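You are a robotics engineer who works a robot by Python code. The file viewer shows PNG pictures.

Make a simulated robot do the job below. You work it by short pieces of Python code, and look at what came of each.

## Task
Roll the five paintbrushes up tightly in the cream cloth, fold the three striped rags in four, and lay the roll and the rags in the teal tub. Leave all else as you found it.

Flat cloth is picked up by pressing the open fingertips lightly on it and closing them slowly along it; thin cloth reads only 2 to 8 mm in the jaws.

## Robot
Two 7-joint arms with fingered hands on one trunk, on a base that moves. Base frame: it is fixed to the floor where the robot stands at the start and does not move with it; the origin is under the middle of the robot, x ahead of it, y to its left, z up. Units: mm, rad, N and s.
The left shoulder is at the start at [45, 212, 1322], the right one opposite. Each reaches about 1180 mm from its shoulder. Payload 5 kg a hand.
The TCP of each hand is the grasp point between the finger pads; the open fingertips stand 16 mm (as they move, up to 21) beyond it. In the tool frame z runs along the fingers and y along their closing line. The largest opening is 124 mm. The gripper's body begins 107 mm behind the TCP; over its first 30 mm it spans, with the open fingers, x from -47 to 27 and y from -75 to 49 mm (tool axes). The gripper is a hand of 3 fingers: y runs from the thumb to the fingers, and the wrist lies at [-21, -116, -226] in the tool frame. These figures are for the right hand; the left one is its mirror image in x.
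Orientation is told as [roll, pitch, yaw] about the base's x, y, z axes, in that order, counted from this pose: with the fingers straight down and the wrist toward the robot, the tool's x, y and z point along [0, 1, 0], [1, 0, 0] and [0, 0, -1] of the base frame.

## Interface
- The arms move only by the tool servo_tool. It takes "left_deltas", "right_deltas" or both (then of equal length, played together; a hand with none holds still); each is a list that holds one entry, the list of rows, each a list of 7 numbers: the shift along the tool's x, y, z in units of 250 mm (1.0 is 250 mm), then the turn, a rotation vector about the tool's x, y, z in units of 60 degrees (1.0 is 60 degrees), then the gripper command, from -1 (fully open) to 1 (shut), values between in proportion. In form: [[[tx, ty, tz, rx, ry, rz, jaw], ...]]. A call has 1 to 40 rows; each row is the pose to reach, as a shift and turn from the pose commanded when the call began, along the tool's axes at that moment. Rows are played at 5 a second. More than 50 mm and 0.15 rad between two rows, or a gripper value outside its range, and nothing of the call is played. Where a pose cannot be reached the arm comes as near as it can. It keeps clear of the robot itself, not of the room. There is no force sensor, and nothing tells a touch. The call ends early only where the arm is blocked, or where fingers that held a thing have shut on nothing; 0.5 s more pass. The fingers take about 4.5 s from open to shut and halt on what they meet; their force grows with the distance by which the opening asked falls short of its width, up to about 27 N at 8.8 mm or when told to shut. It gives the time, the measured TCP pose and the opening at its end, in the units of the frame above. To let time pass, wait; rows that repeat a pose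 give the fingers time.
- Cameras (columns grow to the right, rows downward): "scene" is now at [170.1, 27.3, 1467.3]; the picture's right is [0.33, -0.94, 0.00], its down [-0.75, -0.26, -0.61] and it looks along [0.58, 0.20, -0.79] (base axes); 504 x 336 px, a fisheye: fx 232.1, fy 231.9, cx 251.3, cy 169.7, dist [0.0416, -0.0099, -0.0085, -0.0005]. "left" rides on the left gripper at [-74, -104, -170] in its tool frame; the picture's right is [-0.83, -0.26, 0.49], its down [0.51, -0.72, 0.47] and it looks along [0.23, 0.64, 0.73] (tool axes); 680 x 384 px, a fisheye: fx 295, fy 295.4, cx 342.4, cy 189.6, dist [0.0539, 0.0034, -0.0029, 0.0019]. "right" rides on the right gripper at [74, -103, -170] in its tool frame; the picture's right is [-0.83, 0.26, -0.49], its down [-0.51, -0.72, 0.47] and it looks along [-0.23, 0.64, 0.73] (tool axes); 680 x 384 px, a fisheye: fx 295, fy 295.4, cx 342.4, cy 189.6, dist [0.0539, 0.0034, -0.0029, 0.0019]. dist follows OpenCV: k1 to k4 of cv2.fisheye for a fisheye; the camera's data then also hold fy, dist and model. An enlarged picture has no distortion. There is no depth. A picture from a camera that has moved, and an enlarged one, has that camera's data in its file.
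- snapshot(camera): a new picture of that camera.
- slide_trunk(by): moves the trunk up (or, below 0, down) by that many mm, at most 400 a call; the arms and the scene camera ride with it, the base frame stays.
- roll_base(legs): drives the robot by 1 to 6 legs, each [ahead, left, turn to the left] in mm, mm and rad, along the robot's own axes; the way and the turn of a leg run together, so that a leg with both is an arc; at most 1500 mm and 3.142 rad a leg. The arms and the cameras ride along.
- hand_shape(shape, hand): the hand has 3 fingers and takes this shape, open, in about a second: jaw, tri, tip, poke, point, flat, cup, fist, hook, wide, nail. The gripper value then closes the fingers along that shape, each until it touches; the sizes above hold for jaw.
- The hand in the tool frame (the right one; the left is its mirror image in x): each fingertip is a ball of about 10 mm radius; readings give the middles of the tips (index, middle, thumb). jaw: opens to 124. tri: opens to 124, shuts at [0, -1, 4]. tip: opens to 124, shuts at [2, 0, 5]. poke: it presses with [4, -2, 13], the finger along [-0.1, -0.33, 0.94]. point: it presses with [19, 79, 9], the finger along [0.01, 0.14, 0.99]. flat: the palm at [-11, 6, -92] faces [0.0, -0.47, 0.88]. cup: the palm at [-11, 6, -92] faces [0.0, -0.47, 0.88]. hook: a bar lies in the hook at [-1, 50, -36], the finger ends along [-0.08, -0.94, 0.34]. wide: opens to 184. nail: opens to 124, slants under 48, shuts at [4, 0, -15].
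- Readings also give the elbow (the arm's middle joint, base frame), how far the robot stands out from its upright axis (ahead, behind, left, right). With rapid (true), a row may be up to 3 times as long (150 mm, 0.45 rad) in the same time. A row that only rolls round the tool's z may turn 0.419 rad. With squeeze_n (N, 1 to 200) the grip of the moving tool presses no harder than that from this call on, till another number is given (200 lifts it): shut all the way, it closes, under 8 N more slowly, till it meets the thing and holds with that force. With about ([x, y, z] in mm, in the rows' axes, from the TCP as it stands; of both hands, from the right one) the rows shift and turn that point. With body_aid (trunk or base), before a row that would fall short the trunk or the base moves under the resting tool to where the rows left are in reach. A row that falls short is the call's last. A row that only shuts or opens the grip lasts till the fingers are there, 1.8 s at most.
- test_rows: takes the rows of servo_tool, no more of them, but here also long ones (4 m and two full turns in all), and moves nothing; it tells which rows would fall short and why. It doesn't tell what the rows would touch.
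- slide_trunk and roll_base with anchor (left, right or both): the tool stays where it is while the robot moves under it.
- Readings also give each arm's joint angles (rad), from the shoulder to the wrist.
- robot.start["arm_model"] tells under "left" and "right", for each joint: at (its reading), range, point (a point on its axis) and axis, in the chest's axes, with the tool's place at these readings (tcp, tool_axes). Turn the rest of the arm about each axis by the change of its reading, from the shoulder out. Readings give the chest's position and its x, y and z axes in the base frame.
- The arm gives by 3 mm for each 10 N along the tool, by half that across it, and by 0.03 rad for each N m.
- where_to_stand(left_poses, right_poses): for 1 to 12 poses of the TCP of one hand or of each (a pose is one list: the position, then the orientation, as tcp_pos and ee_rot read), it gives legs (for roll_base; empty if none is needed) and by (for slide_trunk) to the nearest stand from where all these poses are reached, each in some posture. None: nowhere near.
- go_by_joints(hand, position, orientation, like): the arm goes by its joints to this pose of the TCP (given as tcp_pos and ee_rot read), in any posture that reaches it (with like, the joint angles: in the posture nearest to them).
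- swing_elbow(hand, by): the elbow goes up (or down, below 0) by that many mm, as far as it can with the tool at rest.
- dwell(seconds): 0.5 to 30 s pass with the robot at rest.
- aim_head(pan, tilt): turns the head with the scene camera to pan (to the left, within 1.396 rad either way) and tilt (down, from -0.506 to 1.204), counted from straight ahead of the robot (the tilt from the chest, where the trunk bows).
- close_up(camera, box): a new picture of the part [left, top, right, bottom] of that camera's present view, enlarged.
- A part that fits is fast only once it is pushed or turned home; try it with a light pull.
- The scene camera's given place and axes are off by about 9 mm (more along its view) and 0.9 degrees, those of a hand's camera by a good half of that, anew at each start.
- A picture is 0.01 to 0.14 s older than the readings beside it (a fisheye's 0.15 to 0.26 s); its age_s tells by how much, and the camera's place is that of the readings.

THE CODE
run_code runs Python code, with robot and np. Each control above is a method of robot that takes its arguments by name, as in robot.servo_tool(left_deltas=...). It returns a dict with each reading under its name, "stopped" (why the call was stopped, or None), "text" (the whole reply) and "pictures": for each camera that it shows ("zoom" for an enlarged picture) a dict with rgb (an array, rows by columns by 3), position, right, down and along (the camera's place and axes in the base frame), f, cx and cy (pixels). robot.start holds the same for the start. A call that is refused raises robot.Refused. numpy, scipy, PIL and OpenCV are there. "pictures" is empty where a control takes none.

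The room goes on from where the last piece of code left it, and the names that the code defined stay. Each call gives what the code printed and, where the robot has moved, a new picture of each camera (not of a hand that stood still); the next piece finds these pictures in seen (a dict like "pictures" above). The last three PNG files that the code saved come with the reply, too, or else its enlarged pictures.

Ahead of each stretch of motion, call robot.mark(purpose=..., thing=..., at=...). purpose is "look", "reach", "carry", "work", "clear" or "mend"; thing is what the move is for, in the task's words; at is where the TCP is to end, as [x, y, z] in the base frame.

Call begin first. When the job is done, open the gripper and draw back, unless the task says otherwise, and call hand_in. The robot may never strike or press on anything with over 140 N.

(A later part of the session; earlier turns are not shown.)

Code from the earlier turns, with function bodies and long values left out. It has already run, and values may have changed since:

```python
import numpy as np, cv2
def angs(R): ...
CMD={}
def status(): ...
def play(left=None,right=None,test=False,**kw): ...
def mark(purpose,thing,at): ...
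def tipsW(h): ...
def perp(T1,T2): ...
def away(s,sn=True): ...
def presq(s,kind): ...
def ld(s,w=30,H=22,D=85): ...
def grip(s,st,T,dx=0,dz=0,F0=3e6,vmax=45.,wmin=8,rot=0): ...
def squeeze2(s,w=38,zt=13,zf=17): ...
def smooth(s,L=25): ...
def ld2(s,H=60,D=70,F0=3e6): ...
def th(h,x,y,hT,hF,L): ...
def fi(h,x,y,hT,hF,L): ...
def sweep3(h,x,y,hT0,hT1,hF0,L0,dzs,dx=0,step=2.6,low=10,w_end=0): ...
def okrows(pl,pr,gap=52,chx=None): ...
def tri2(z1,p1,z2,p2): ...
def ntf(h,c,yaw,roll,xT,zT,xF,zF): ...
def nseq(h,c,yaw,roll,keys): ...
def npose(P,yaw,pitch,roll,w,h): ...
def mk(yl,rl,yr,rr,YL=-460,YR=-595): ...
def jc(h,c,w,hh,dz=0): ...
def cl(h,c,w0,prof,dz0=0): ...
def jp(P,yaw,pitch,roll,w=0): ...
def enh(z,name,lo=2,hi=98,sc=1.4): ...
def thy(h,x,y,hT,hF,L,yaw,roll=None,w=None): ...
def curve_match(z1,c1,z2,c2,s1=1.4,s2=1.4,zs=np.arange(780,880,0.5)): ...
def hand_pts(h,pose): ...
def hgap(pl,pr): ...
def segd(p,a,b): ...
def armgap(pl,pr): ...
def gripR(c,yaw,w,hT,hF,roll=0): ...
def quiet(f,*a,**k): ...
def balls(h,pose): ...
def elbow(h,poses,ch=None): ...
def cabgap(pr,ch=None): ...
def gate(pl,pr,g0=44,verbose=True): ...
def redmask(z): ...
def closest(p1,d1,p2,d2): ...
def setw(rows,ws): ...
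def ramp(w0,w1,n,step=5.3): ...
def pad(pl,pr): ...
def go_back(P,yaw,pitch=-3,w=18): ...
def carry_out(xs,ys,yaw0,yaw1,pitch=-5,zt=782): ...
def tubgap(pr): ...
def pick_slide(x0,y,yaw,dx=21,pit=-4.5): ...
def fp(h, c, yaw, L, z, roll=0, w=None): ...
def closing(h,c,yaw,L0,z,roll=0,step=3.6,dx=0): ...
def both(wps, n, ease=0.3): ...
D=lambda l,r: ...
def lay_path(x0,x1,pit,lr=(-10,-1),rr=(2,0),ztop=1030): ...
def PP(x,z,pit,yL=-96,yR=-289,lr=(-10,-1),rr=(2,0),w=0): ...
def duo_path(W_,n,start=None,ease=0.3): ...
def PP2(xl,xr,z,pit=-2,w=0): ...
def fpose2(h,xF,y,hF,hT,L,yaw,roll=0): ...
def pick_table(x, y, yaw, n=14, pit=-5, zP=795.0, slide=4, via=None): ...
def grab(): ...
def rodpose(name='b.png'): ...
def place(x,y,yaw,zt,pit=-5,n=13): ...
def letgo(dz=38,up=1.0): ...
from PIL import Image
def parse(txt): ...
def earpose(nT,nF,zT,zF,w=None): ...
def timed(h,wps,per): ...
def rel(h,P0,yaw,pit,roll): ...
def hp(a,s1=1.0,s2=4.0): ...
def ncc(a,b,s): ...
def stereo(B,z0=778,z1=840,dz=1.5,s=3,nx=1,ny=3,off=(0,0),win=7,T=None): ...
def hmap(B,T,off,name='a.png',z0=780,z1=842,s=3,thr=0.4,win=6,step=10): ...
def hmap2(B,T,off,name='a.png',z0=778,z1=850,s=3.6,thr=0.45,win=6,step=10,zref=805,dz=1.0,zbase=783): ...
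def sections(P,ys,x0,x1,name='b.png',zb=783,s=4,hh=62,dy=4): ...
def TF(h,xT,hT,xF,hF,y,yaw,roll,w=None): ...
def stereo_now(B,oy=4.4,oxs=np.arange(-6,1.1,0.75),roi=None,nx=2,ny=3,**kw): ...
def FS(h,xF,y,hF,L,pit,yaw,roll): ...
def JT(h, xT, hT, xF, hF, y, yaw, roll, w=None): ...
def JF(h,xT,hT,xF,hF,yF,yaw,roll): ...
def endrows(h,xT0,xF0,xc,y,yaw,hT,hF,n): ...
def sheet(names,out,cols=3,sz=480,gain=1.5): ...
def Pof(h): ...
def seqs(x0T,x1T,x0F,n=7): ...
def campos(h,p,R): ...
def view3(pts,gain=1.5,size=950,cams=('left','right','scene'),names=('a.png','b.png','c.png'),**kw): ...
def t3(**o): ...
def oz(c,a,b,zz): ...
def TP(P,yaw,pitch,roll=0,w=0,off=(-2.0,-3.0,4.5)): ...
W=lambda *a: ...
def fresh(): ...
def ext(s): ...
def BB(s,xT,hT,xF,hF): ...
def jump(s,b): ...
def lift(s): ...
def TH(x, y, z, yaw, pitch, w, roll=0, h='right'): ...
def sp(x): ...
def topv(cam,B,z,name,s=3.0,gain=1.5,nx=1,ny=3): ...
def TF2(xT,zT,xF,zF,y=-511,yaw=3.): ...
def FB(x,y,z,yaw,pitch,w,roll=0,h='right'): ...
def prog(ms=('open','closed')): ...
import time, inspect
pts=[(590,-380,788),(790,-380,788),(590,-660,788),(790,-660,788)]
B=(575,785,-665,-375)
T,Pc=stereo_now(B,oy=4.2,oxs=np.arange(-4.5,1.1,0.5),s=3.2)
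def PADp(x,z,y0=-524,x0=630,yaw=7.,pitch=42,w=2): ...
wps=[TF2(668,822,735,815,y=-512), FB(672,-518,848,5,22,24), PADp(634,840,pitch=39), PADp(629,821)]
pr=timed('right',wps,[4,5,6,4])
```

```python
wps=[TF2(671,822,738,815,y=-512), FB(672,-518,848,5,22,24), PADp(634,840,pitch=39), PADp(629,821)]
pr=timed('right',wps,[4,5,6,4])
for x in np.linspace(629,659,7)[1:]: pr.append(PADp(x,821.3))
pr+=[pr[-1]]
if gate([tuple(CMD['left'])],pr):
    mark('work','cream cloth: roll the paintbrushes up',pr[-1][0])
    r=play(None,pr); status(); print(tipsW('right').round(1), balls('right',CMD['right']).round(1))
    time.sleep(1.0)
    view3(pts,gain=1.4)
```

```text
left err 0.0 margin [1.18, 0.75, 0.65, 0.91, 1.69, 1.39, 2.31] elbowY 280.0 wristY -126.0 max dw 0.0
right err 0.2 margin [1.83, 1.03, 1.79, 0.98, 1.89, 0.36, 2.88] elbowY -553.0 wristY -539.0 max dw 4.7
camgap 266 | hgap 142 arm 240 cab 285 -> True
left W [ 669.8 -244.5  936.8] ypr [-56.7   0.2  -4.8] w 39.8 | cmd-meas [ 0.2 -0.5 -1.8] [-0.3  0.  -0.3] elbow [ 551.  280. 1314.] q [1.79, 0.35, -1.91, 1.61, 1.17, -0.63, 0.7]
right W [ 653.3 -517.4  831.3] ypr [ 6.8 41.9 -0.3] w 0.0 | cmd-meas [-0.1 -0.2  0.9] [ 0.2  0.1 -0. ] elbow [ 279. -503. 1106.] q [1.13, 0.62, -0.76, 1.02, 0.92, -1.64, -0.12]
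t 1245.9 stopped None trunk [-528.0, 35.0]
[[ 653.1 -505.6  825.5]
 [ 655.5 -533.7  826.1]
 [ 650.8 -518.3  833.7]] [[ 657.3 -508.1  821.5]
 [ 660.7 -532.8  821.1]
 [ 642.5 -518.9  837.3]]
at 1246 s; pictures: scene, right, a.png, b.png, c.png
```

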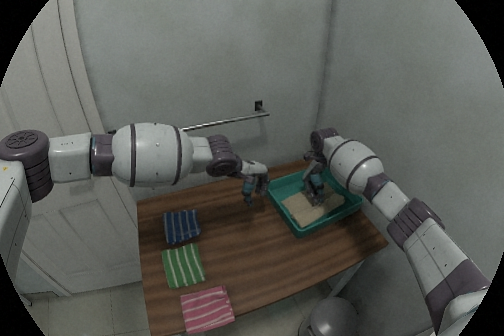

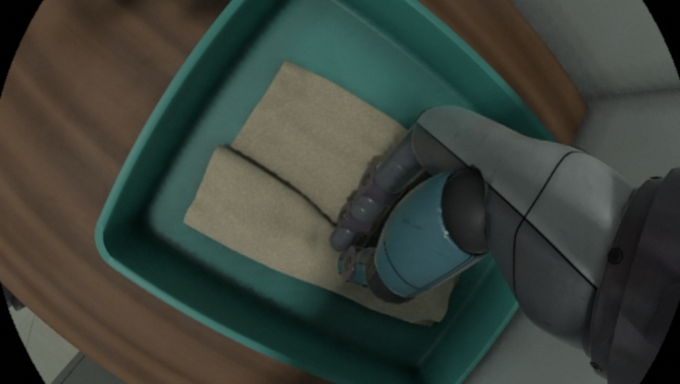

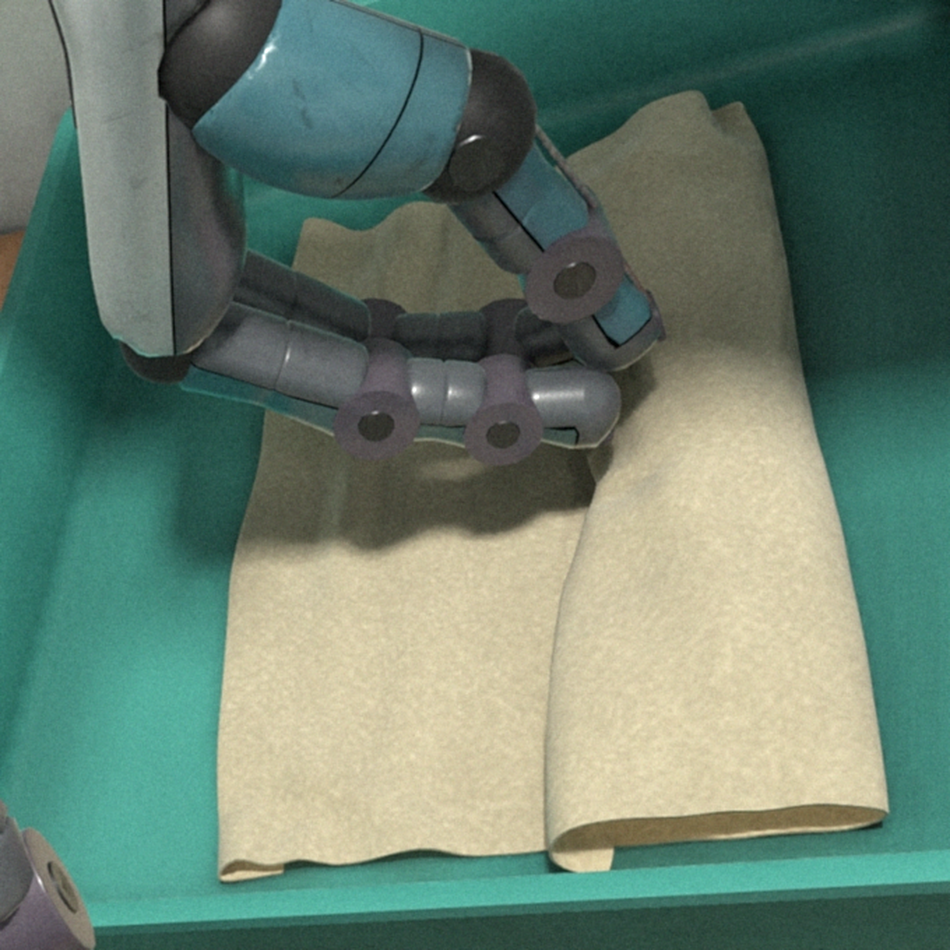

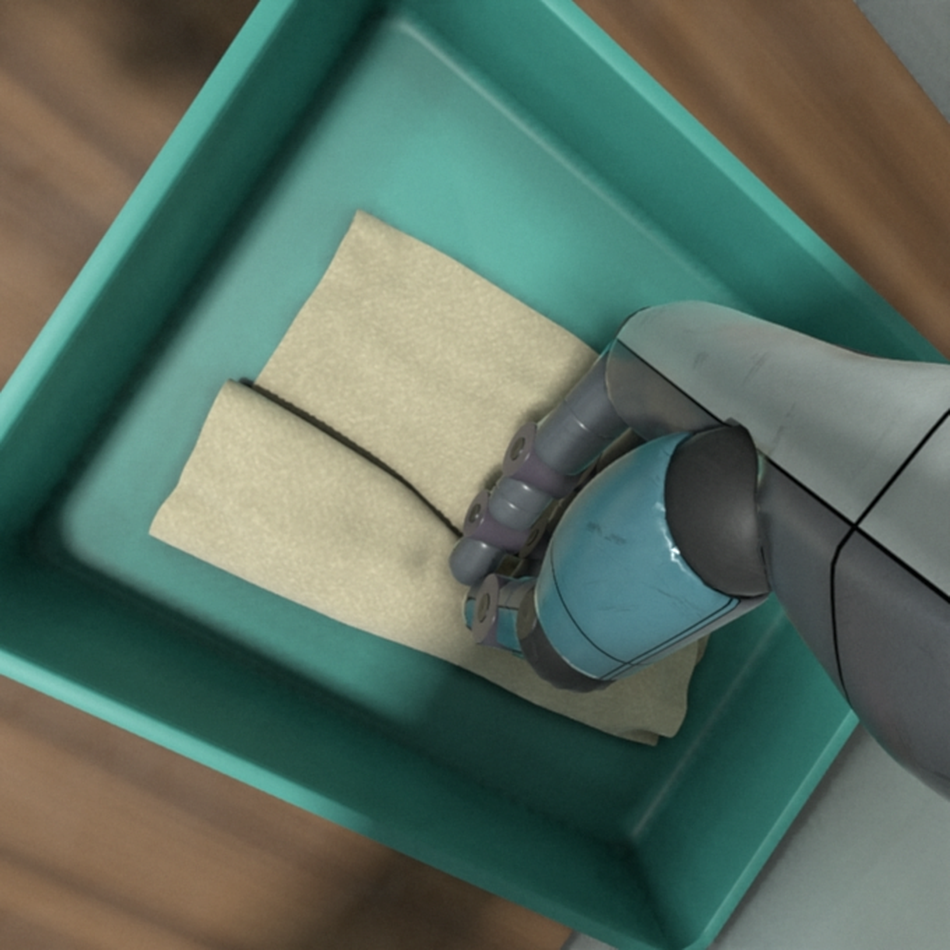

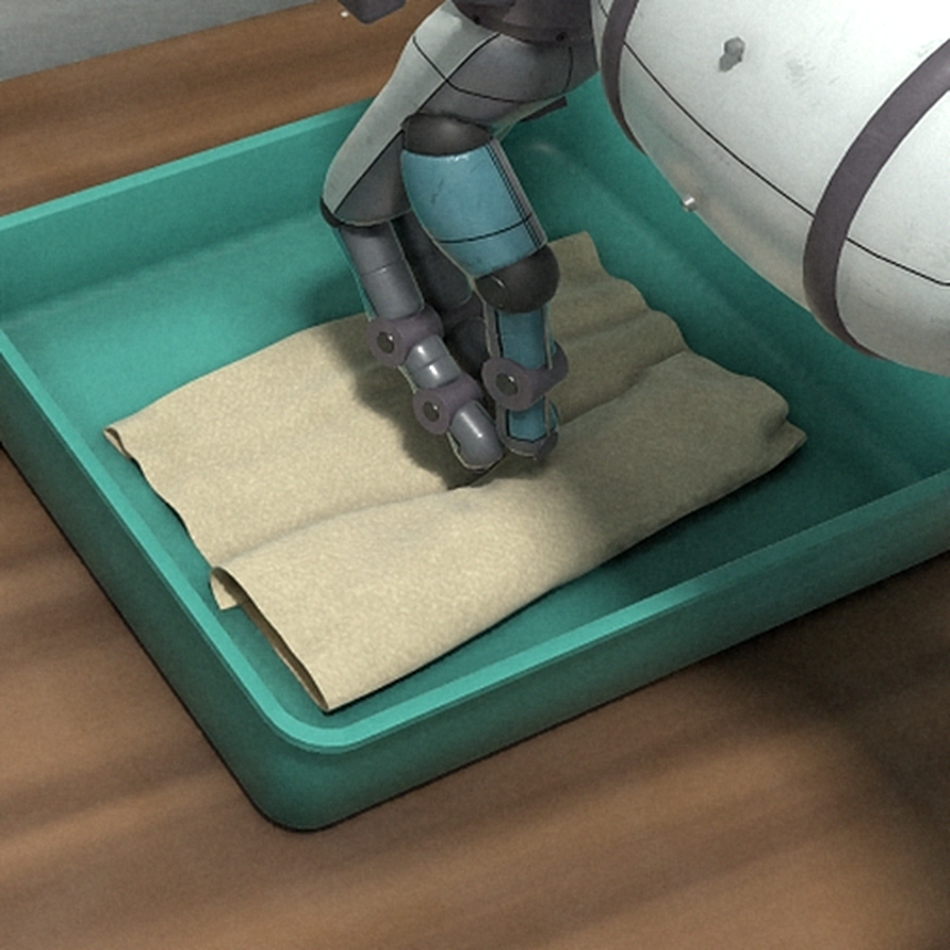

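```python
wps=[PADp(646,826), PADp(633,825), PADp(630,818)]
pr=timed('right',wps,[2,2,3])
for x in np.linspace(630,660,7)[1:]: pr.append(PADp(x,818.2))
pr+=[pr[-1]]
if gate([tuple(CMD['left'])],pr):
    mark('work','cream cloth: roll the paintbrushes up',pr[-1][0])
    r=play(None,pr); status(); print(tipsW('right').round(1), balls('right',CMD['right']).round(1))
    time.sleep(1.0)
    view3(pts,gain=1.4)
```

```text
left err 0.0 margin [1.18, 0.76, 0.65, 0.91, 1.69, 1.39, 2.31] elbowY 280.0 wristY -126.0 max dw 0.0
right err 0.1 margin [1.83, 1.02, 1.8, 0.98, 1.92, 0.35, 2.88] elbowY -522.0 wristY -534.0 max dw 0.0
camgap 280 | hgap 141 arm 238 cab 373 -> True
left W [ 669.8 -244.6  936.7] ypr [-56.7   0.2  -4.8] w 39.8 | cmd-meas [ 0.2 -0.4 -1.7] [-0.3  0.  -0.3] elbow [ 551.  279. 1314.] q [1.78, 0.35, -1.91, 1.6, 1.17, -0.63, 0.7]
right W [ 654.4 -517.2  828. ] ypr [ 6.8 41.9 -0.3] w 0.0 | cmd-meas [-0.2 -0.3  1.1] [ 0.2  0.1 -0. ] elbow [ 280. -501. 1108.] q [1.13, 0.62, -0.78, 1.01, 0.92, -1.62, -0.12]
t 1249.2 stopped None trunk [-528.0, 35.0]
[[ 650.  -506.8  824.7]
 [ 657.1 -534.   822.9]
 [ 658.2 -518.7  827.9]] [[ 658.3 -507.9  818.4]
 [ 661.7 -532.7  818. ]
 [ 643.5 -518.8  834.2]]
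at 1249 s; pictures: scene, right, a.png, b.png, c.png
```

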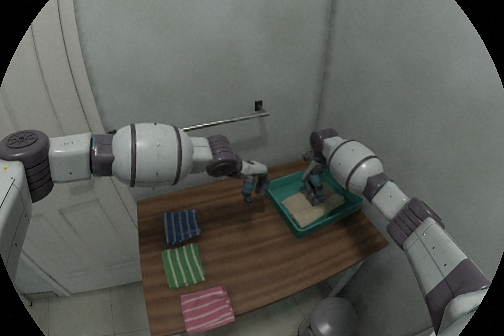

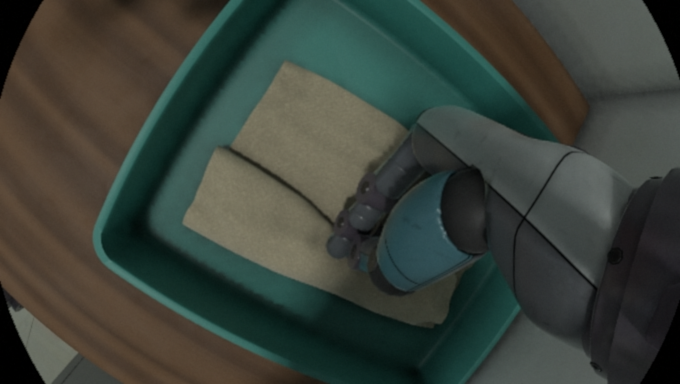

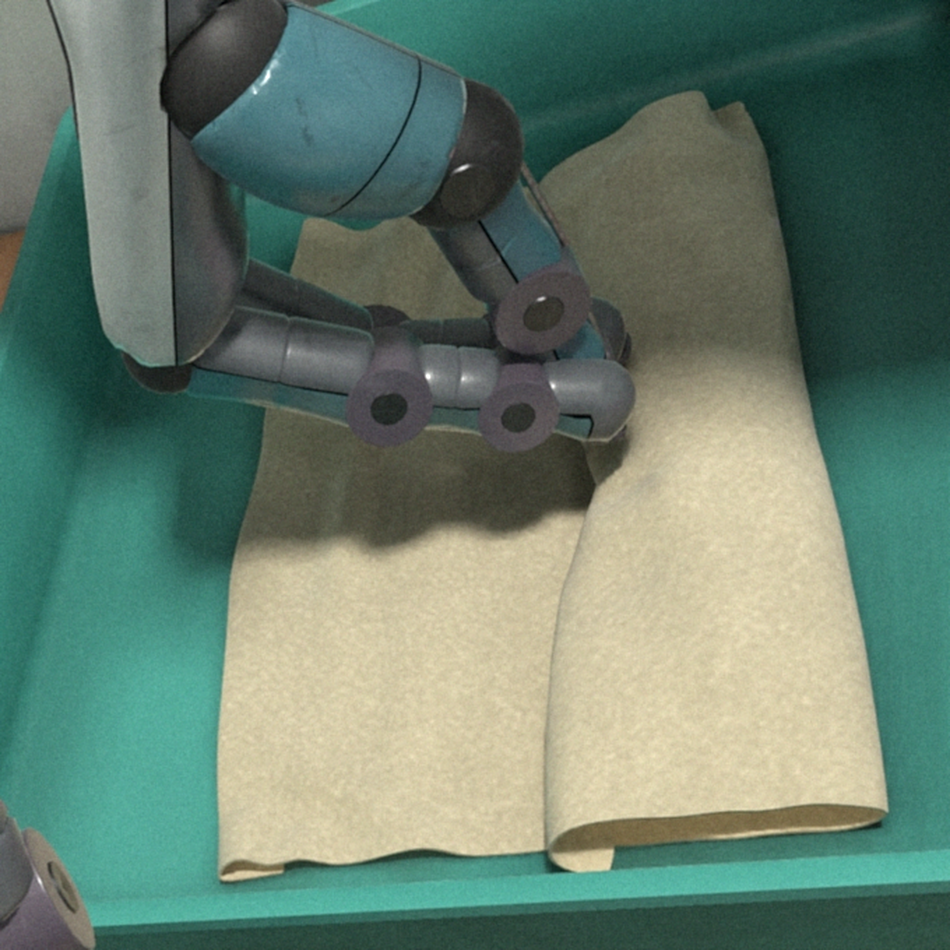

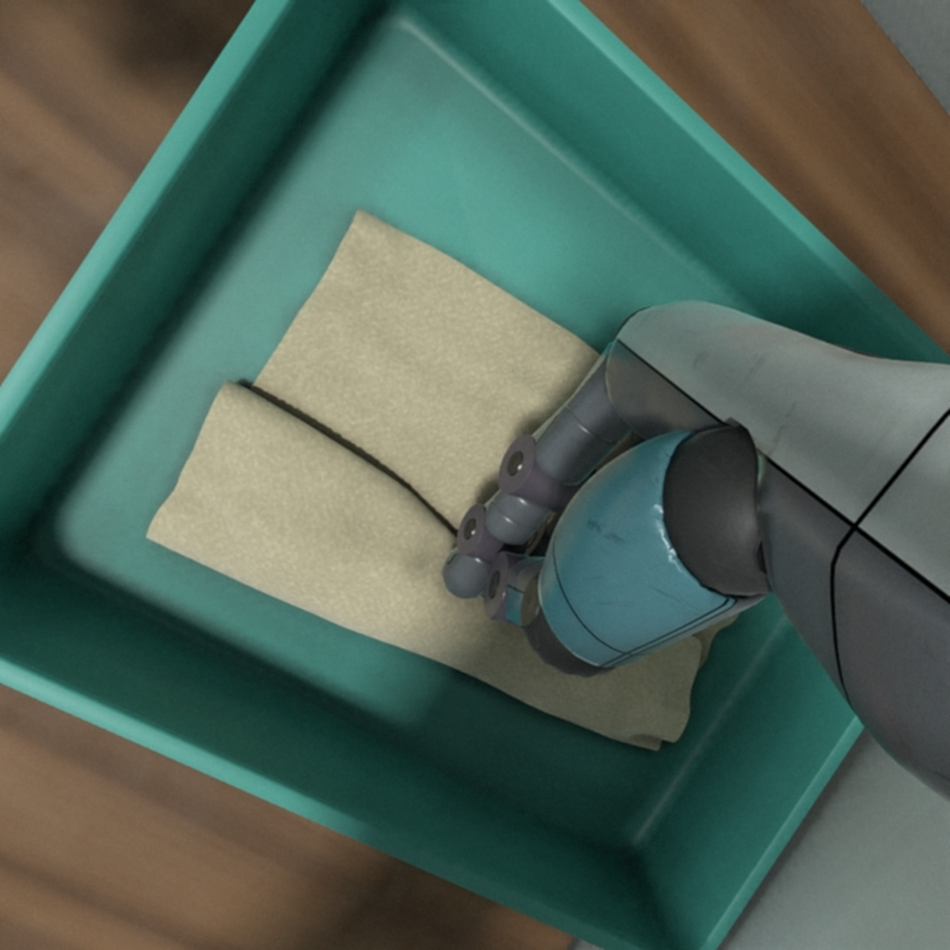

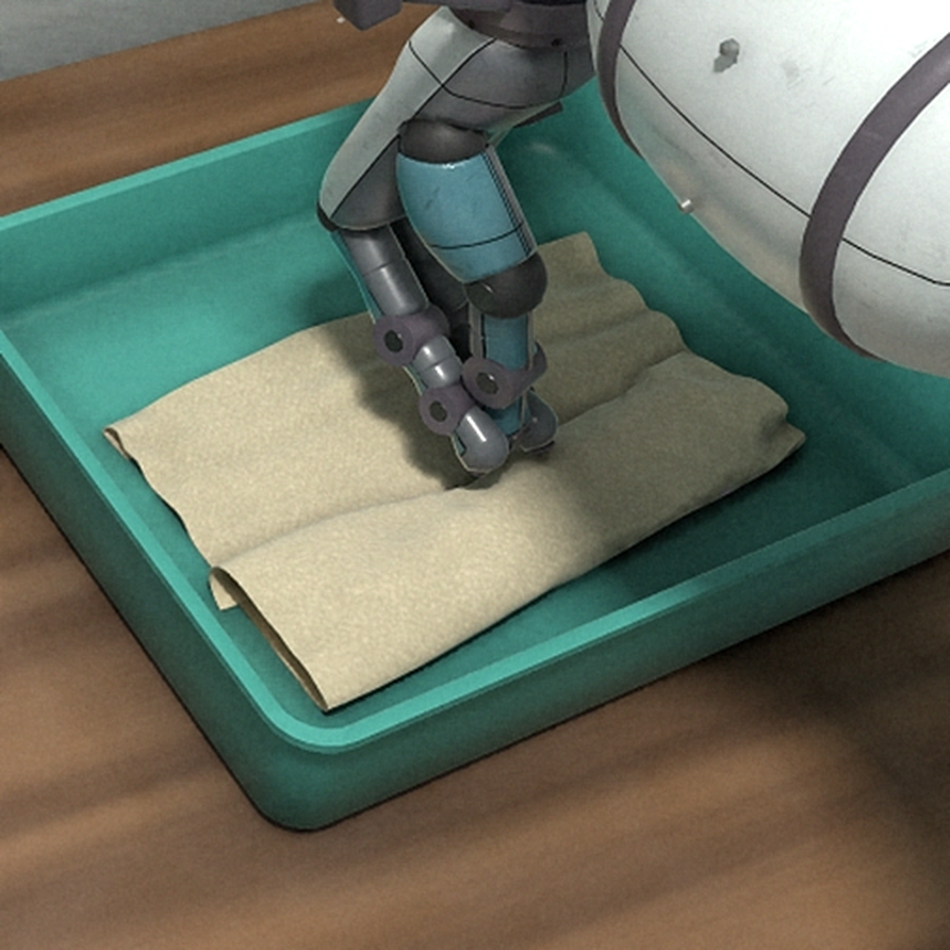

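```python
wps=[PADp(648,823), PADp(636,822), PADp(633,814.3)]
pr=timed('right',wps,[2,2,3])
for x in np.linspace(633,659,6)[1:]: pr.append(PADp(x,814.3))
pr+=[pr[-1]]
if gate([tuple(CMD['left'])],pr):
    mark('work','cream cloth: roll the paintbrushes up',pr[-1][0])
    r=play(None,pr); status(); print(tipsW('right').round(1), balls('right',CMD['right']).round(1))
    time.sleep(1.0)
    view3(pts,gain=1.4)
```

```text
left err 0.0 margin [1.19, 0.76, 0.65, 0.91, 1.69, 1.39, 2.31] elbowY 280.0 wristY -126.0 max dw 0.0
right err 0.1 margin [1.83, 1.02, 1.79, 0.97, 1.92, 0.36, 2.88] elbowY -520.0 wristY -534.0 max dw 0.0
camgap 282 | hgap 141 arm 238 cab 376 -> True
left W [ 669.7 -244.5  936.9] ypr [-56.7   0.2  -4.8] w 39.8 | cmd-meas [ 0.3 -0.5 -1.9] [-0.3  0.  -0.3] elbow [ 551.  279. 1314.] q [1.78, 0.35, -1.91, 1.6, 1.17, -0.63, 0.7]
right W [ 652.9 -517.7  824.3] ypr [ 6.8 41.9 -0.3] w 0.0 | cmd-meas [0.3 0.1 0.9] [ 0.2  0.1 -0. ] elbow [ 279. -501. 1105.] q [1.13, 0.62, -0.77, 1.01, 0.92, -1.62, -0.12]
t 1252.3 stopped None trunk [-528.0, 35.0]
[[ 649.5 -510.   821.9]
 [ 657.1 -534.9  816.4]
 [ 660.5 -520.5  821.8]] [[ 657.3 -508.1  814.5]
 [ 660.7 -532.8  814.1]
 [ 642.5 -518.9  830.3]]
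at 1252 s; pictures: scene, right, a.png, b.png, c.png
```

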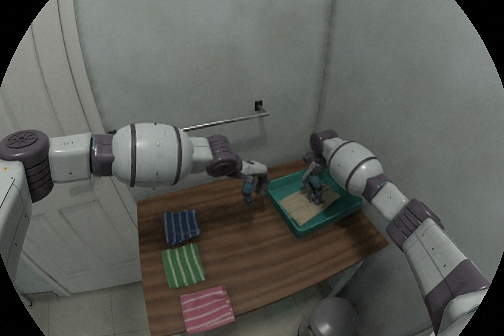

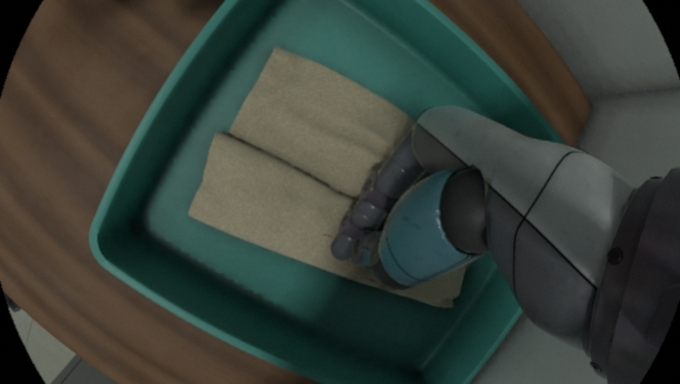

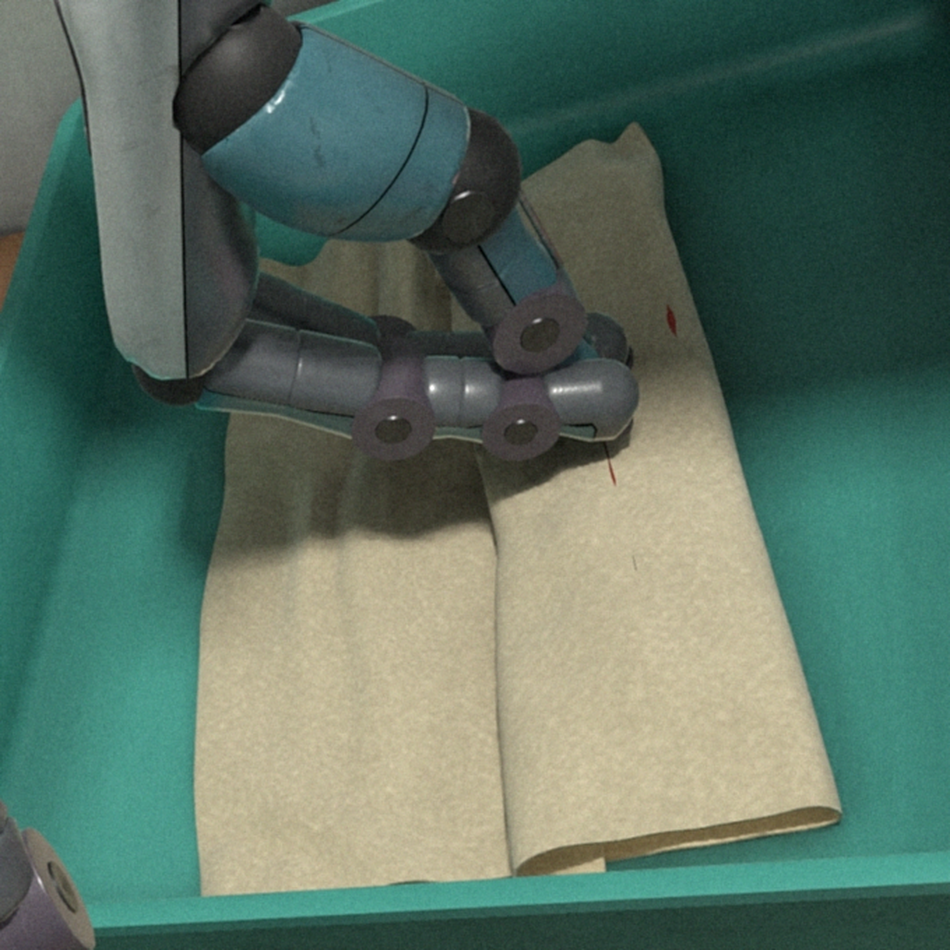

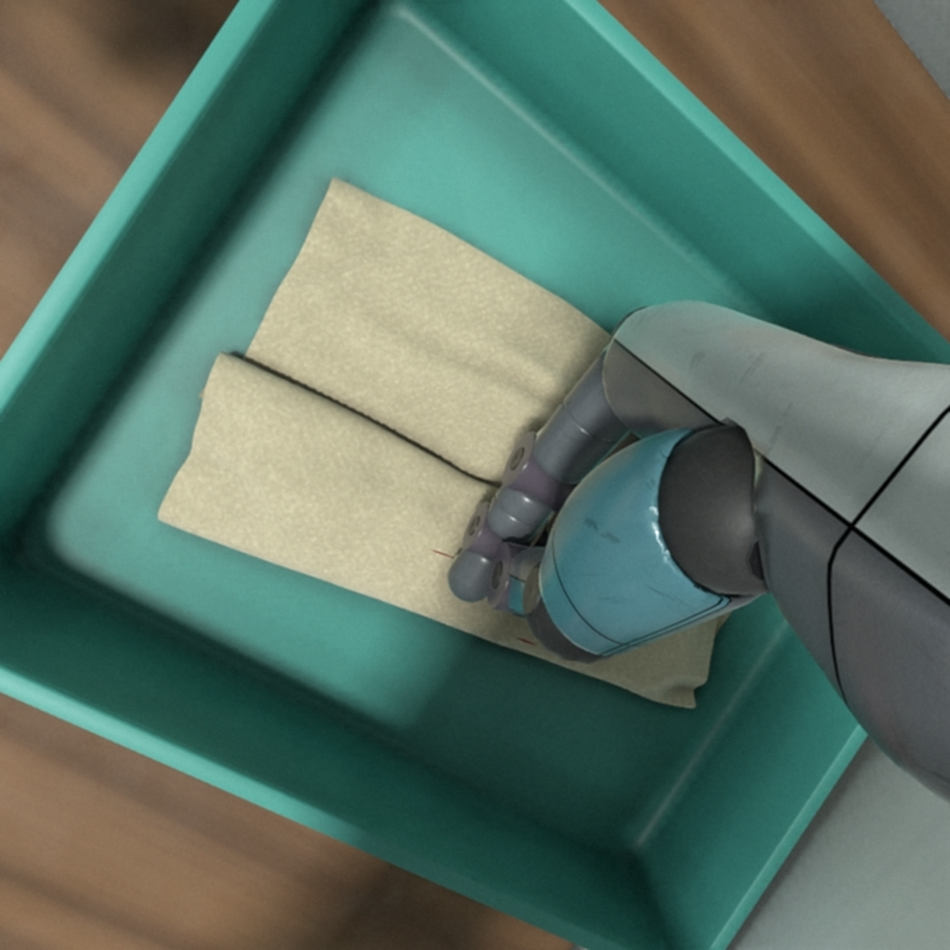

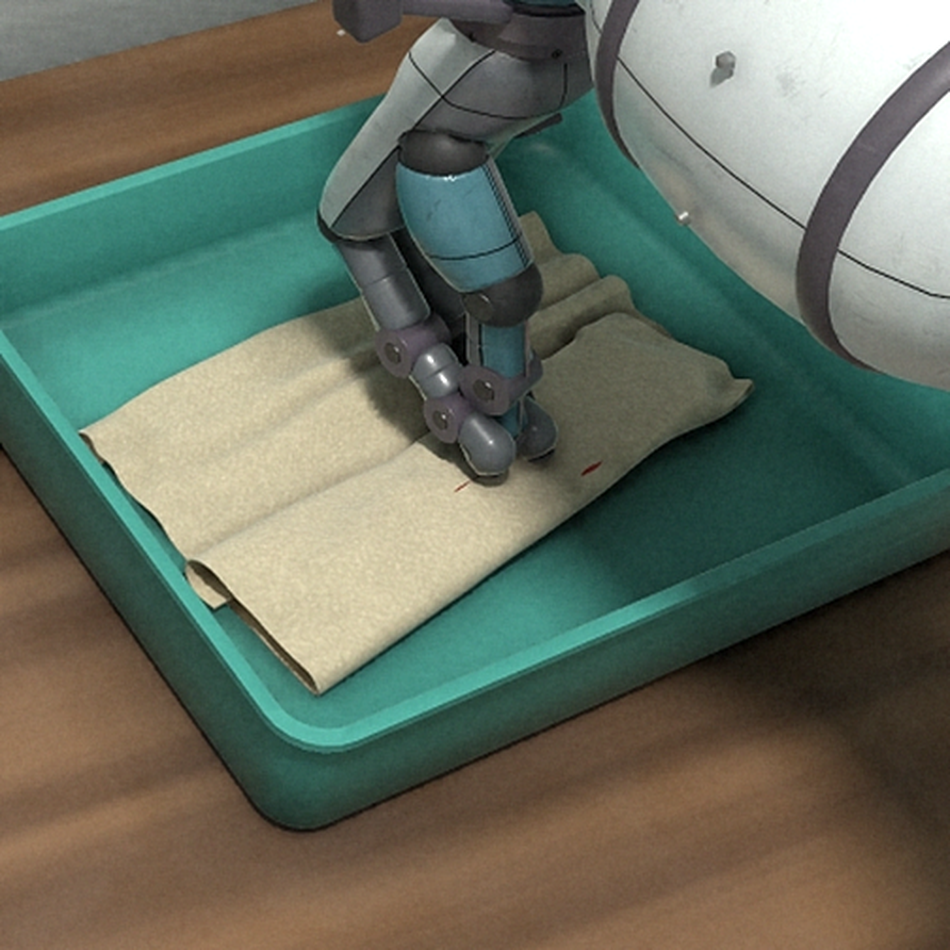

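```python
B=(585,795,-665,-365)
T,Pc=stereo_now(B,oy=4.2,oxs=np.arange(-4.5,1.1,0.5),s=3.2)
sections(Pc,[-405,-435,-465,-490,-550,-580,-605,-630],590,720)
topv('left',B,797,'c.png',s=3.0)
```

```text
[[565.0, -188.0, 1115.0], [680.0, -436.0, 1017.0]]
[(0.595, -4.5), (0.608, -4.0), (0.619, -3.5), (0.623, -3.0), (0.628, -2.5), (0.636, -2.0), (0.651, -1.5), (0.649, -1.0), (0.612, -0.5), (0.571, 0.0), (0.537, 0.5), (0.51, 1.0)]
at 1252 s; pictures: a.png, b.png, c.png
```

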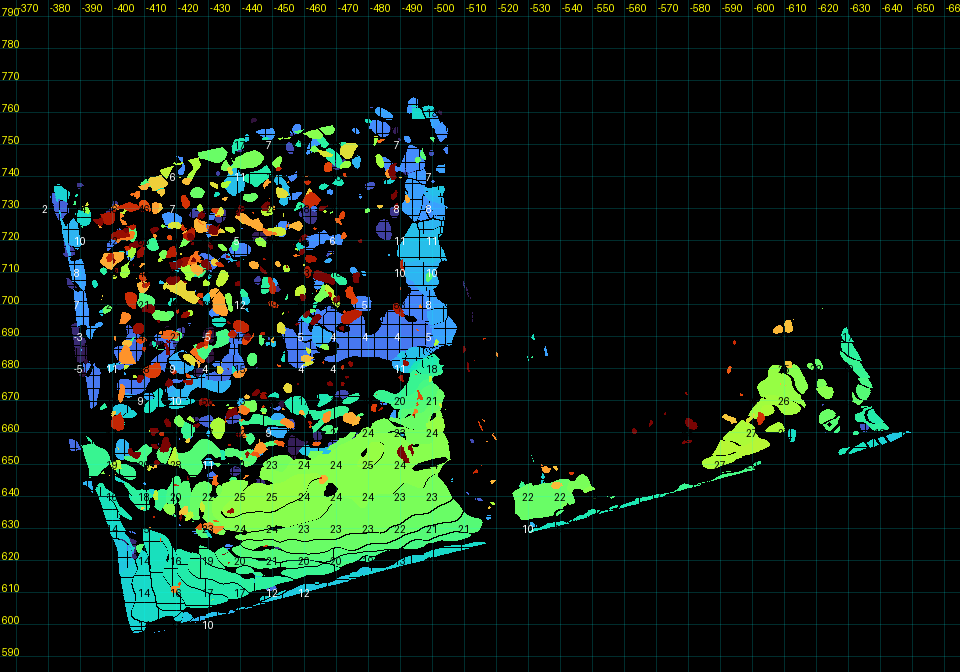

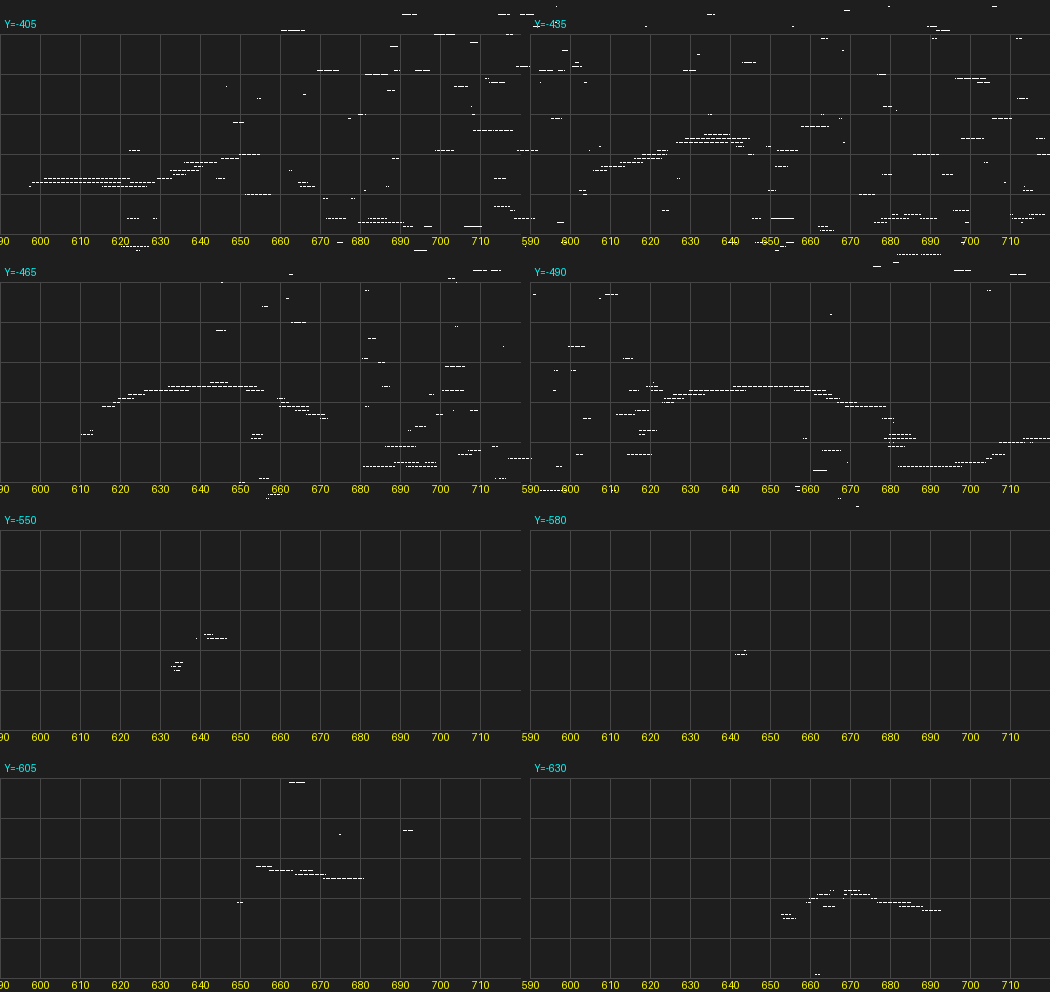

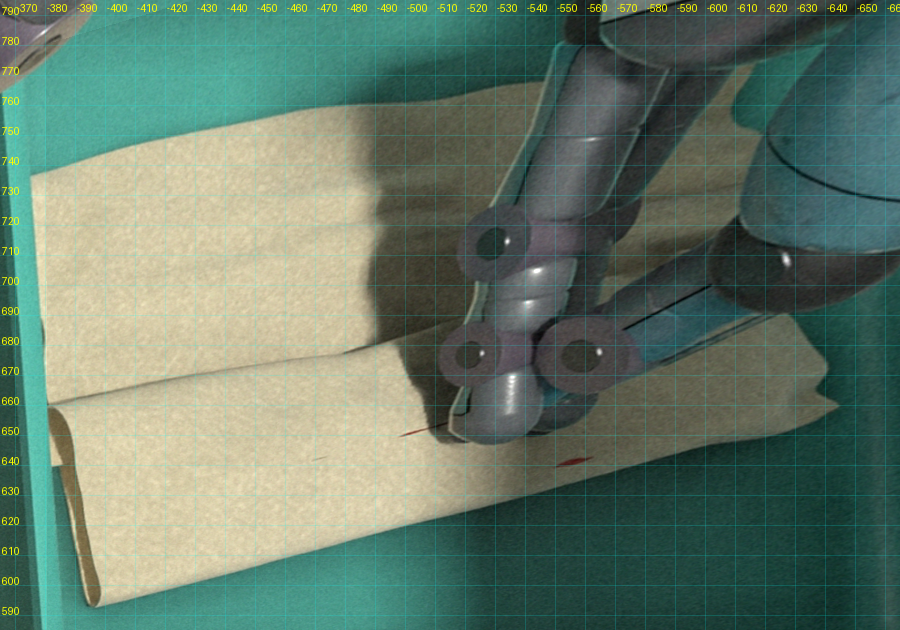

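```python
topv('right',(520,720,-700,-330),787,'a.png',s=2.6,gain=2.4)
topv('right',(520,720,-700,-330),838,'b.png',s=2.6,gain=2.0)
topv('left',(520,720,-700,-330),838,'c.png',s=2.6,gain=2.0)
```

```text
at 1252 s; pictures: a.png, b.png, c.png
```

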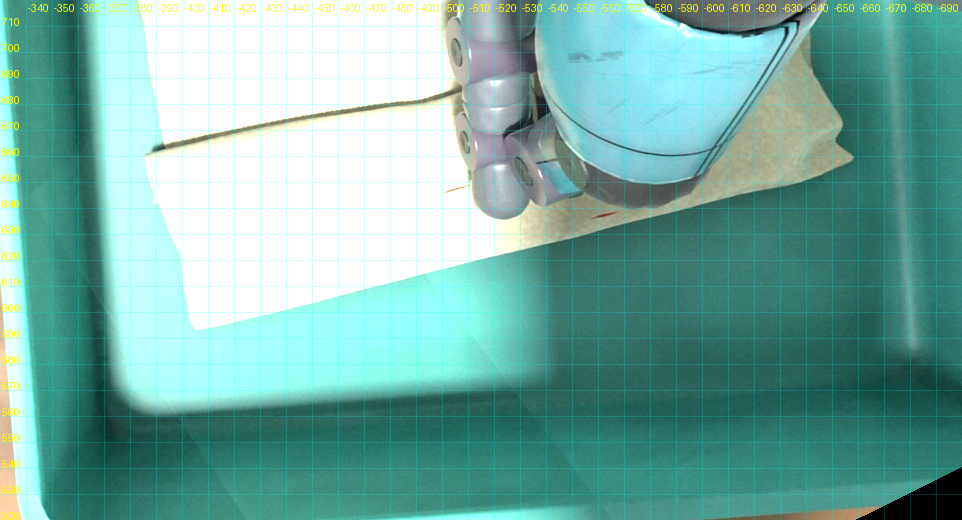

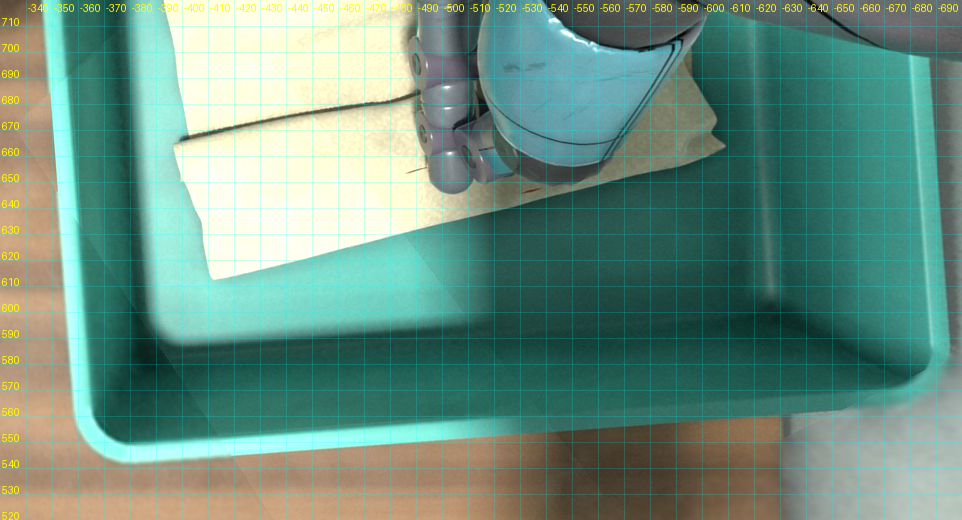

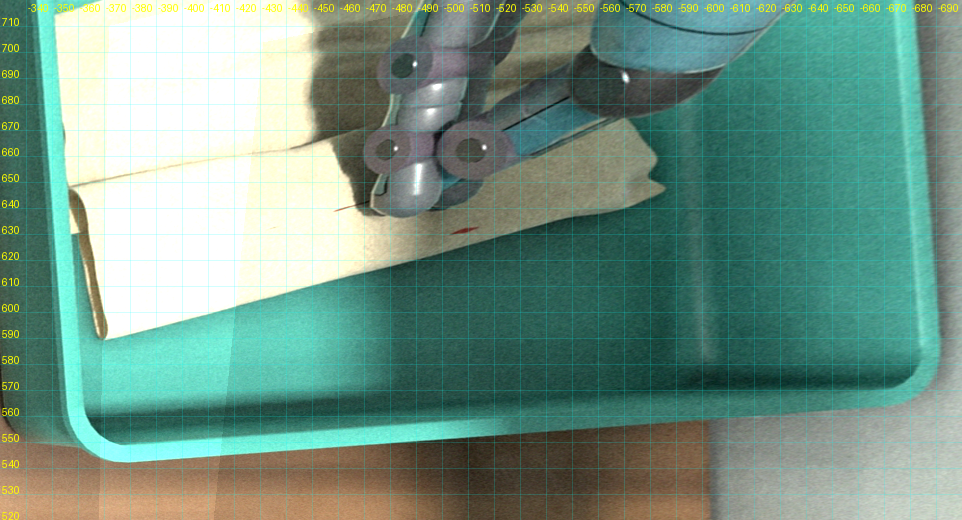

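```python
open('w1.py','w').write('''
from h1 import *
import sys,pickle
WALL=595.
def towall(s,pin=True,hT=13,gap=52):
    n,r,f,H=ext(s); xe=s.x[:,s.N-1,0]-12
    hF=10.6 if pin else 60
    jump(s,J(s,f+15,hT,xe,hF))
    go(s,[J(s,(f+15+WALL+gap+22)/2,hT,xe,hF)],v=60); go(s,[J(s,WALL+gap+12,hT,xe,hF)],v=60); go(s,[J(s,WALL+gap,hT,xe,hF)],v=40)
    up(s,(10,20,0,20,0,0))
def touch(s,h):
    # x of a ball at height h that just touches the brushes from the front
    b=s.br(); R=RB+10+3.0; d=R*R-(b[:,:,1]-h)**2
    return np.where(d>0,b[:,:,0]+np.sqrt(np.maximum(d,0)),-1e9).max(1)
def arc(s,pts,snap=(1,)):
    W=[J(s,WALL+x,h,100,200) for x,h in pts]
    s.setf(W[0]+np.array([14,14])); s.run(0.15,W[0])
    for k in range(1,len(W)): go(s,[W[k]],v=45,snap=k in snap)
    go(s,[W[-1]+np.array([14,3])],v=70,snap=False); s.setf(FAR); s.run(0.15); s.snap()
if __name__=='__main__':
    s=row(PARS,flap=22,x0=662,L=255)
    towall(s); pickle.dump(s,open('w1.pk','wb'))
    for k in range(3): arc(s,[(42,30),(47,22),(50,14)])
    drawf(s,'a.png',590,720,hh=50,sc=1.15); print(metrics(s).round(2))
''')
import subprocess
t0=time.time(); o=subprocess.run('timeout 280 python3 w1.py',shell=True,capture_output=True,text=True); print(o.stdout[-1500:],o.stderr[-1500:],time.time()-t0)
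Image.open('a.png').save('a.png')
```

```text
[[  1.07   1.02  99.91  17.18 210.77  65.28]
 [  1.12   1.07  90.97  25.31 196.23  51.07]
 [  1.45   1.17  56.47  51.07 174.1   37.25]
 [  1.06   1.    86.19  24.4  190.28  52.81]]
  9.22076153755188
at 1252 s; pictures: a.png
```

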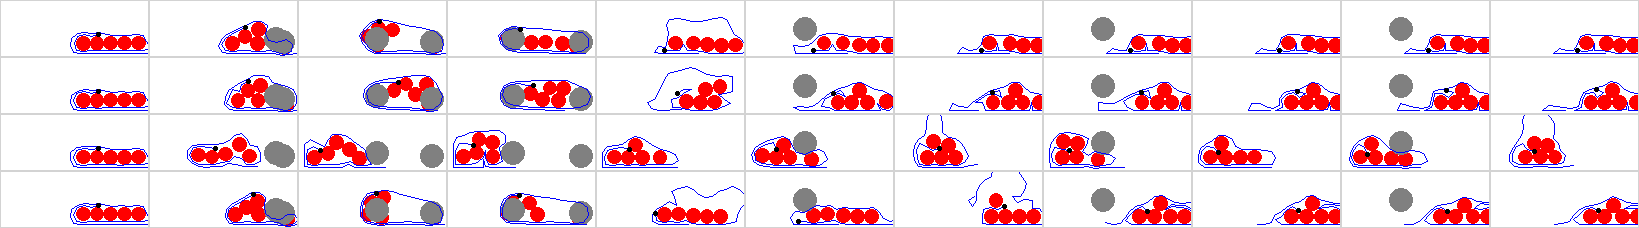

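```python
src=open('w1.py').read()
src=src.replace("if __name__=='__main__':","""def flat(pars,xr,tuck=15,L=255):
    c=np.array([(i*12.1,0) for i in range(5)],float); z=RB+2.9; R=RB+0.95
    a=np.linspace(-np.pi/2,1.5*np.pi,200); nn=np.stack([np.cos(a),np.sin(a)],-1); P=c[np.argmax(nn@(c+1e-6*0).T,1)]+nn*R
    P[0]=c[4]+[0,-R]; P[-1]=c[0]+[0,-R]; P[:,1]-=np.where(a>np.pi,(a-np.pi)/(np.pi/2)*1.0,0); P[:,1]+=np.where(a<0,-a/(np.pi/2)*0.9,0)
    P=np.vstack([P[0]-[tuck,0],P]); d=np.linalg.norm(np.diff(P,axis=0),axis=1).sum(); P=np.vstack([P,P[-1]+[L-d,0]])
    return make(P+[xr+R,z],c+[xr+R,z+0.6],pars)
if __name__=='__main__':""").replace("s=row(PARS,flap=22,x0=662,L=255)","s=flat(PARS,654)").replace("drawf(s,'a.png',590,720,hh=50,sc=1.15)","drawf(s,'a.png',590,730,hh=55,sc=1.1)")
open('w1.py','w').write(src)
def runpy(f,to=280):
    t0=time.time(); o=subprocess.run('timeout %d python3 %s'%(to,f),shell=True,capture_output=True,text=True); print(o.stdout[-3500:],o.stderr[-1500:],round(time.time()-t0))
    Image.open('a.png').save('a.png')
runpy('w1.py')
```

```text
[[  1.14   1.03 170.38  26.38 358.8   37.34]
 [  0.5    0.48 144.97  21.61 305.06  88.28]
 [  0.84   0.75 155.33  51.56 341.88  62.02]
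 [  1.03   1.01 175.52  25.56 367.78  36.52]]
  9
at 1252 s; pictures: a.png
```

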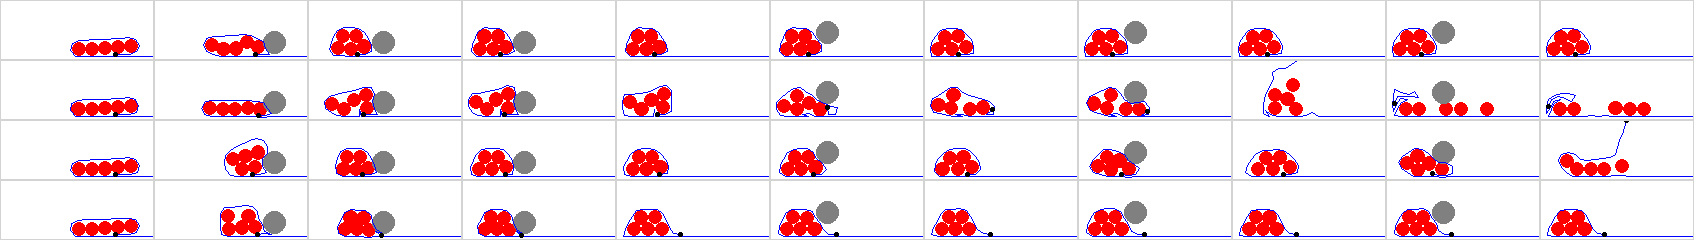

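```python
open('w2.py','w').write('''
from w1 import *
def stroke(s,dl,hs=(31,26,21,16,12),snap=(2,)):
    pts=[]
    for h in hs:
        x=touch(s,h); x=np.where(x>0,x,WALL+36)
        pts.append((x-WALL-dl,h))
    for k in range(1,len(pts)): pts[k]=(np.maximum(pts[k][0],pts[k-1][0]-3),pts[k][1])
    arc(s,pts,snap)
if __name__=='__main__':
    s=pickle.load(open('w1.pk','rb')); s.frames=s.frames[-1:]
    dl=float(sys.argv[1])
    for k in range(5): stroke(s,dl); print(s.x[:,s.N-1,0].round(),metrics(s)[:,0].round(2))
    drawf(s,sys.argv[2],590,675,hh=55,sc=1.8)
''')
o=subprocess.run('python3 w2.py 3 a.png & python3 w2.py 5 b.png; wait',shell=True,capture_output=True,text=True); print(o.stdout,o.stderr[-1000:])
for n in 'ab': Image.open(n+'.png').save(n+'.png')
```

```text
[767. 740. 773. 773.] [1.14 1.17 1.11 1.03]
[766. 717. 773. 773.] [1.16 1.36 1.11 1.04]
[745. 718. 773. 773.] [1.37 1.35 1.13 1.03]
[735. 723. 765. 773.] [1.44 1.34 1.23 1.03]
[735. 733. 764. 773.] [1.44 1.34 1.24 1.03]
[771. 741. 772. 772.] [1.14 1.14 1.12 1.03]
[770. 740. 771. 772.] [1.15 1.09 1.05 1.03]
[768. 740. 756. 771.] [1.14 1.18 0.98 1.03]
[766. 742. 741. 771.] [1.15 1.38 0.96 1.02]
[763. 741. 727. 777.] [1.06 1.43 1.15 1.01]
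at 1252 s; pictures: a.png, b.png
```

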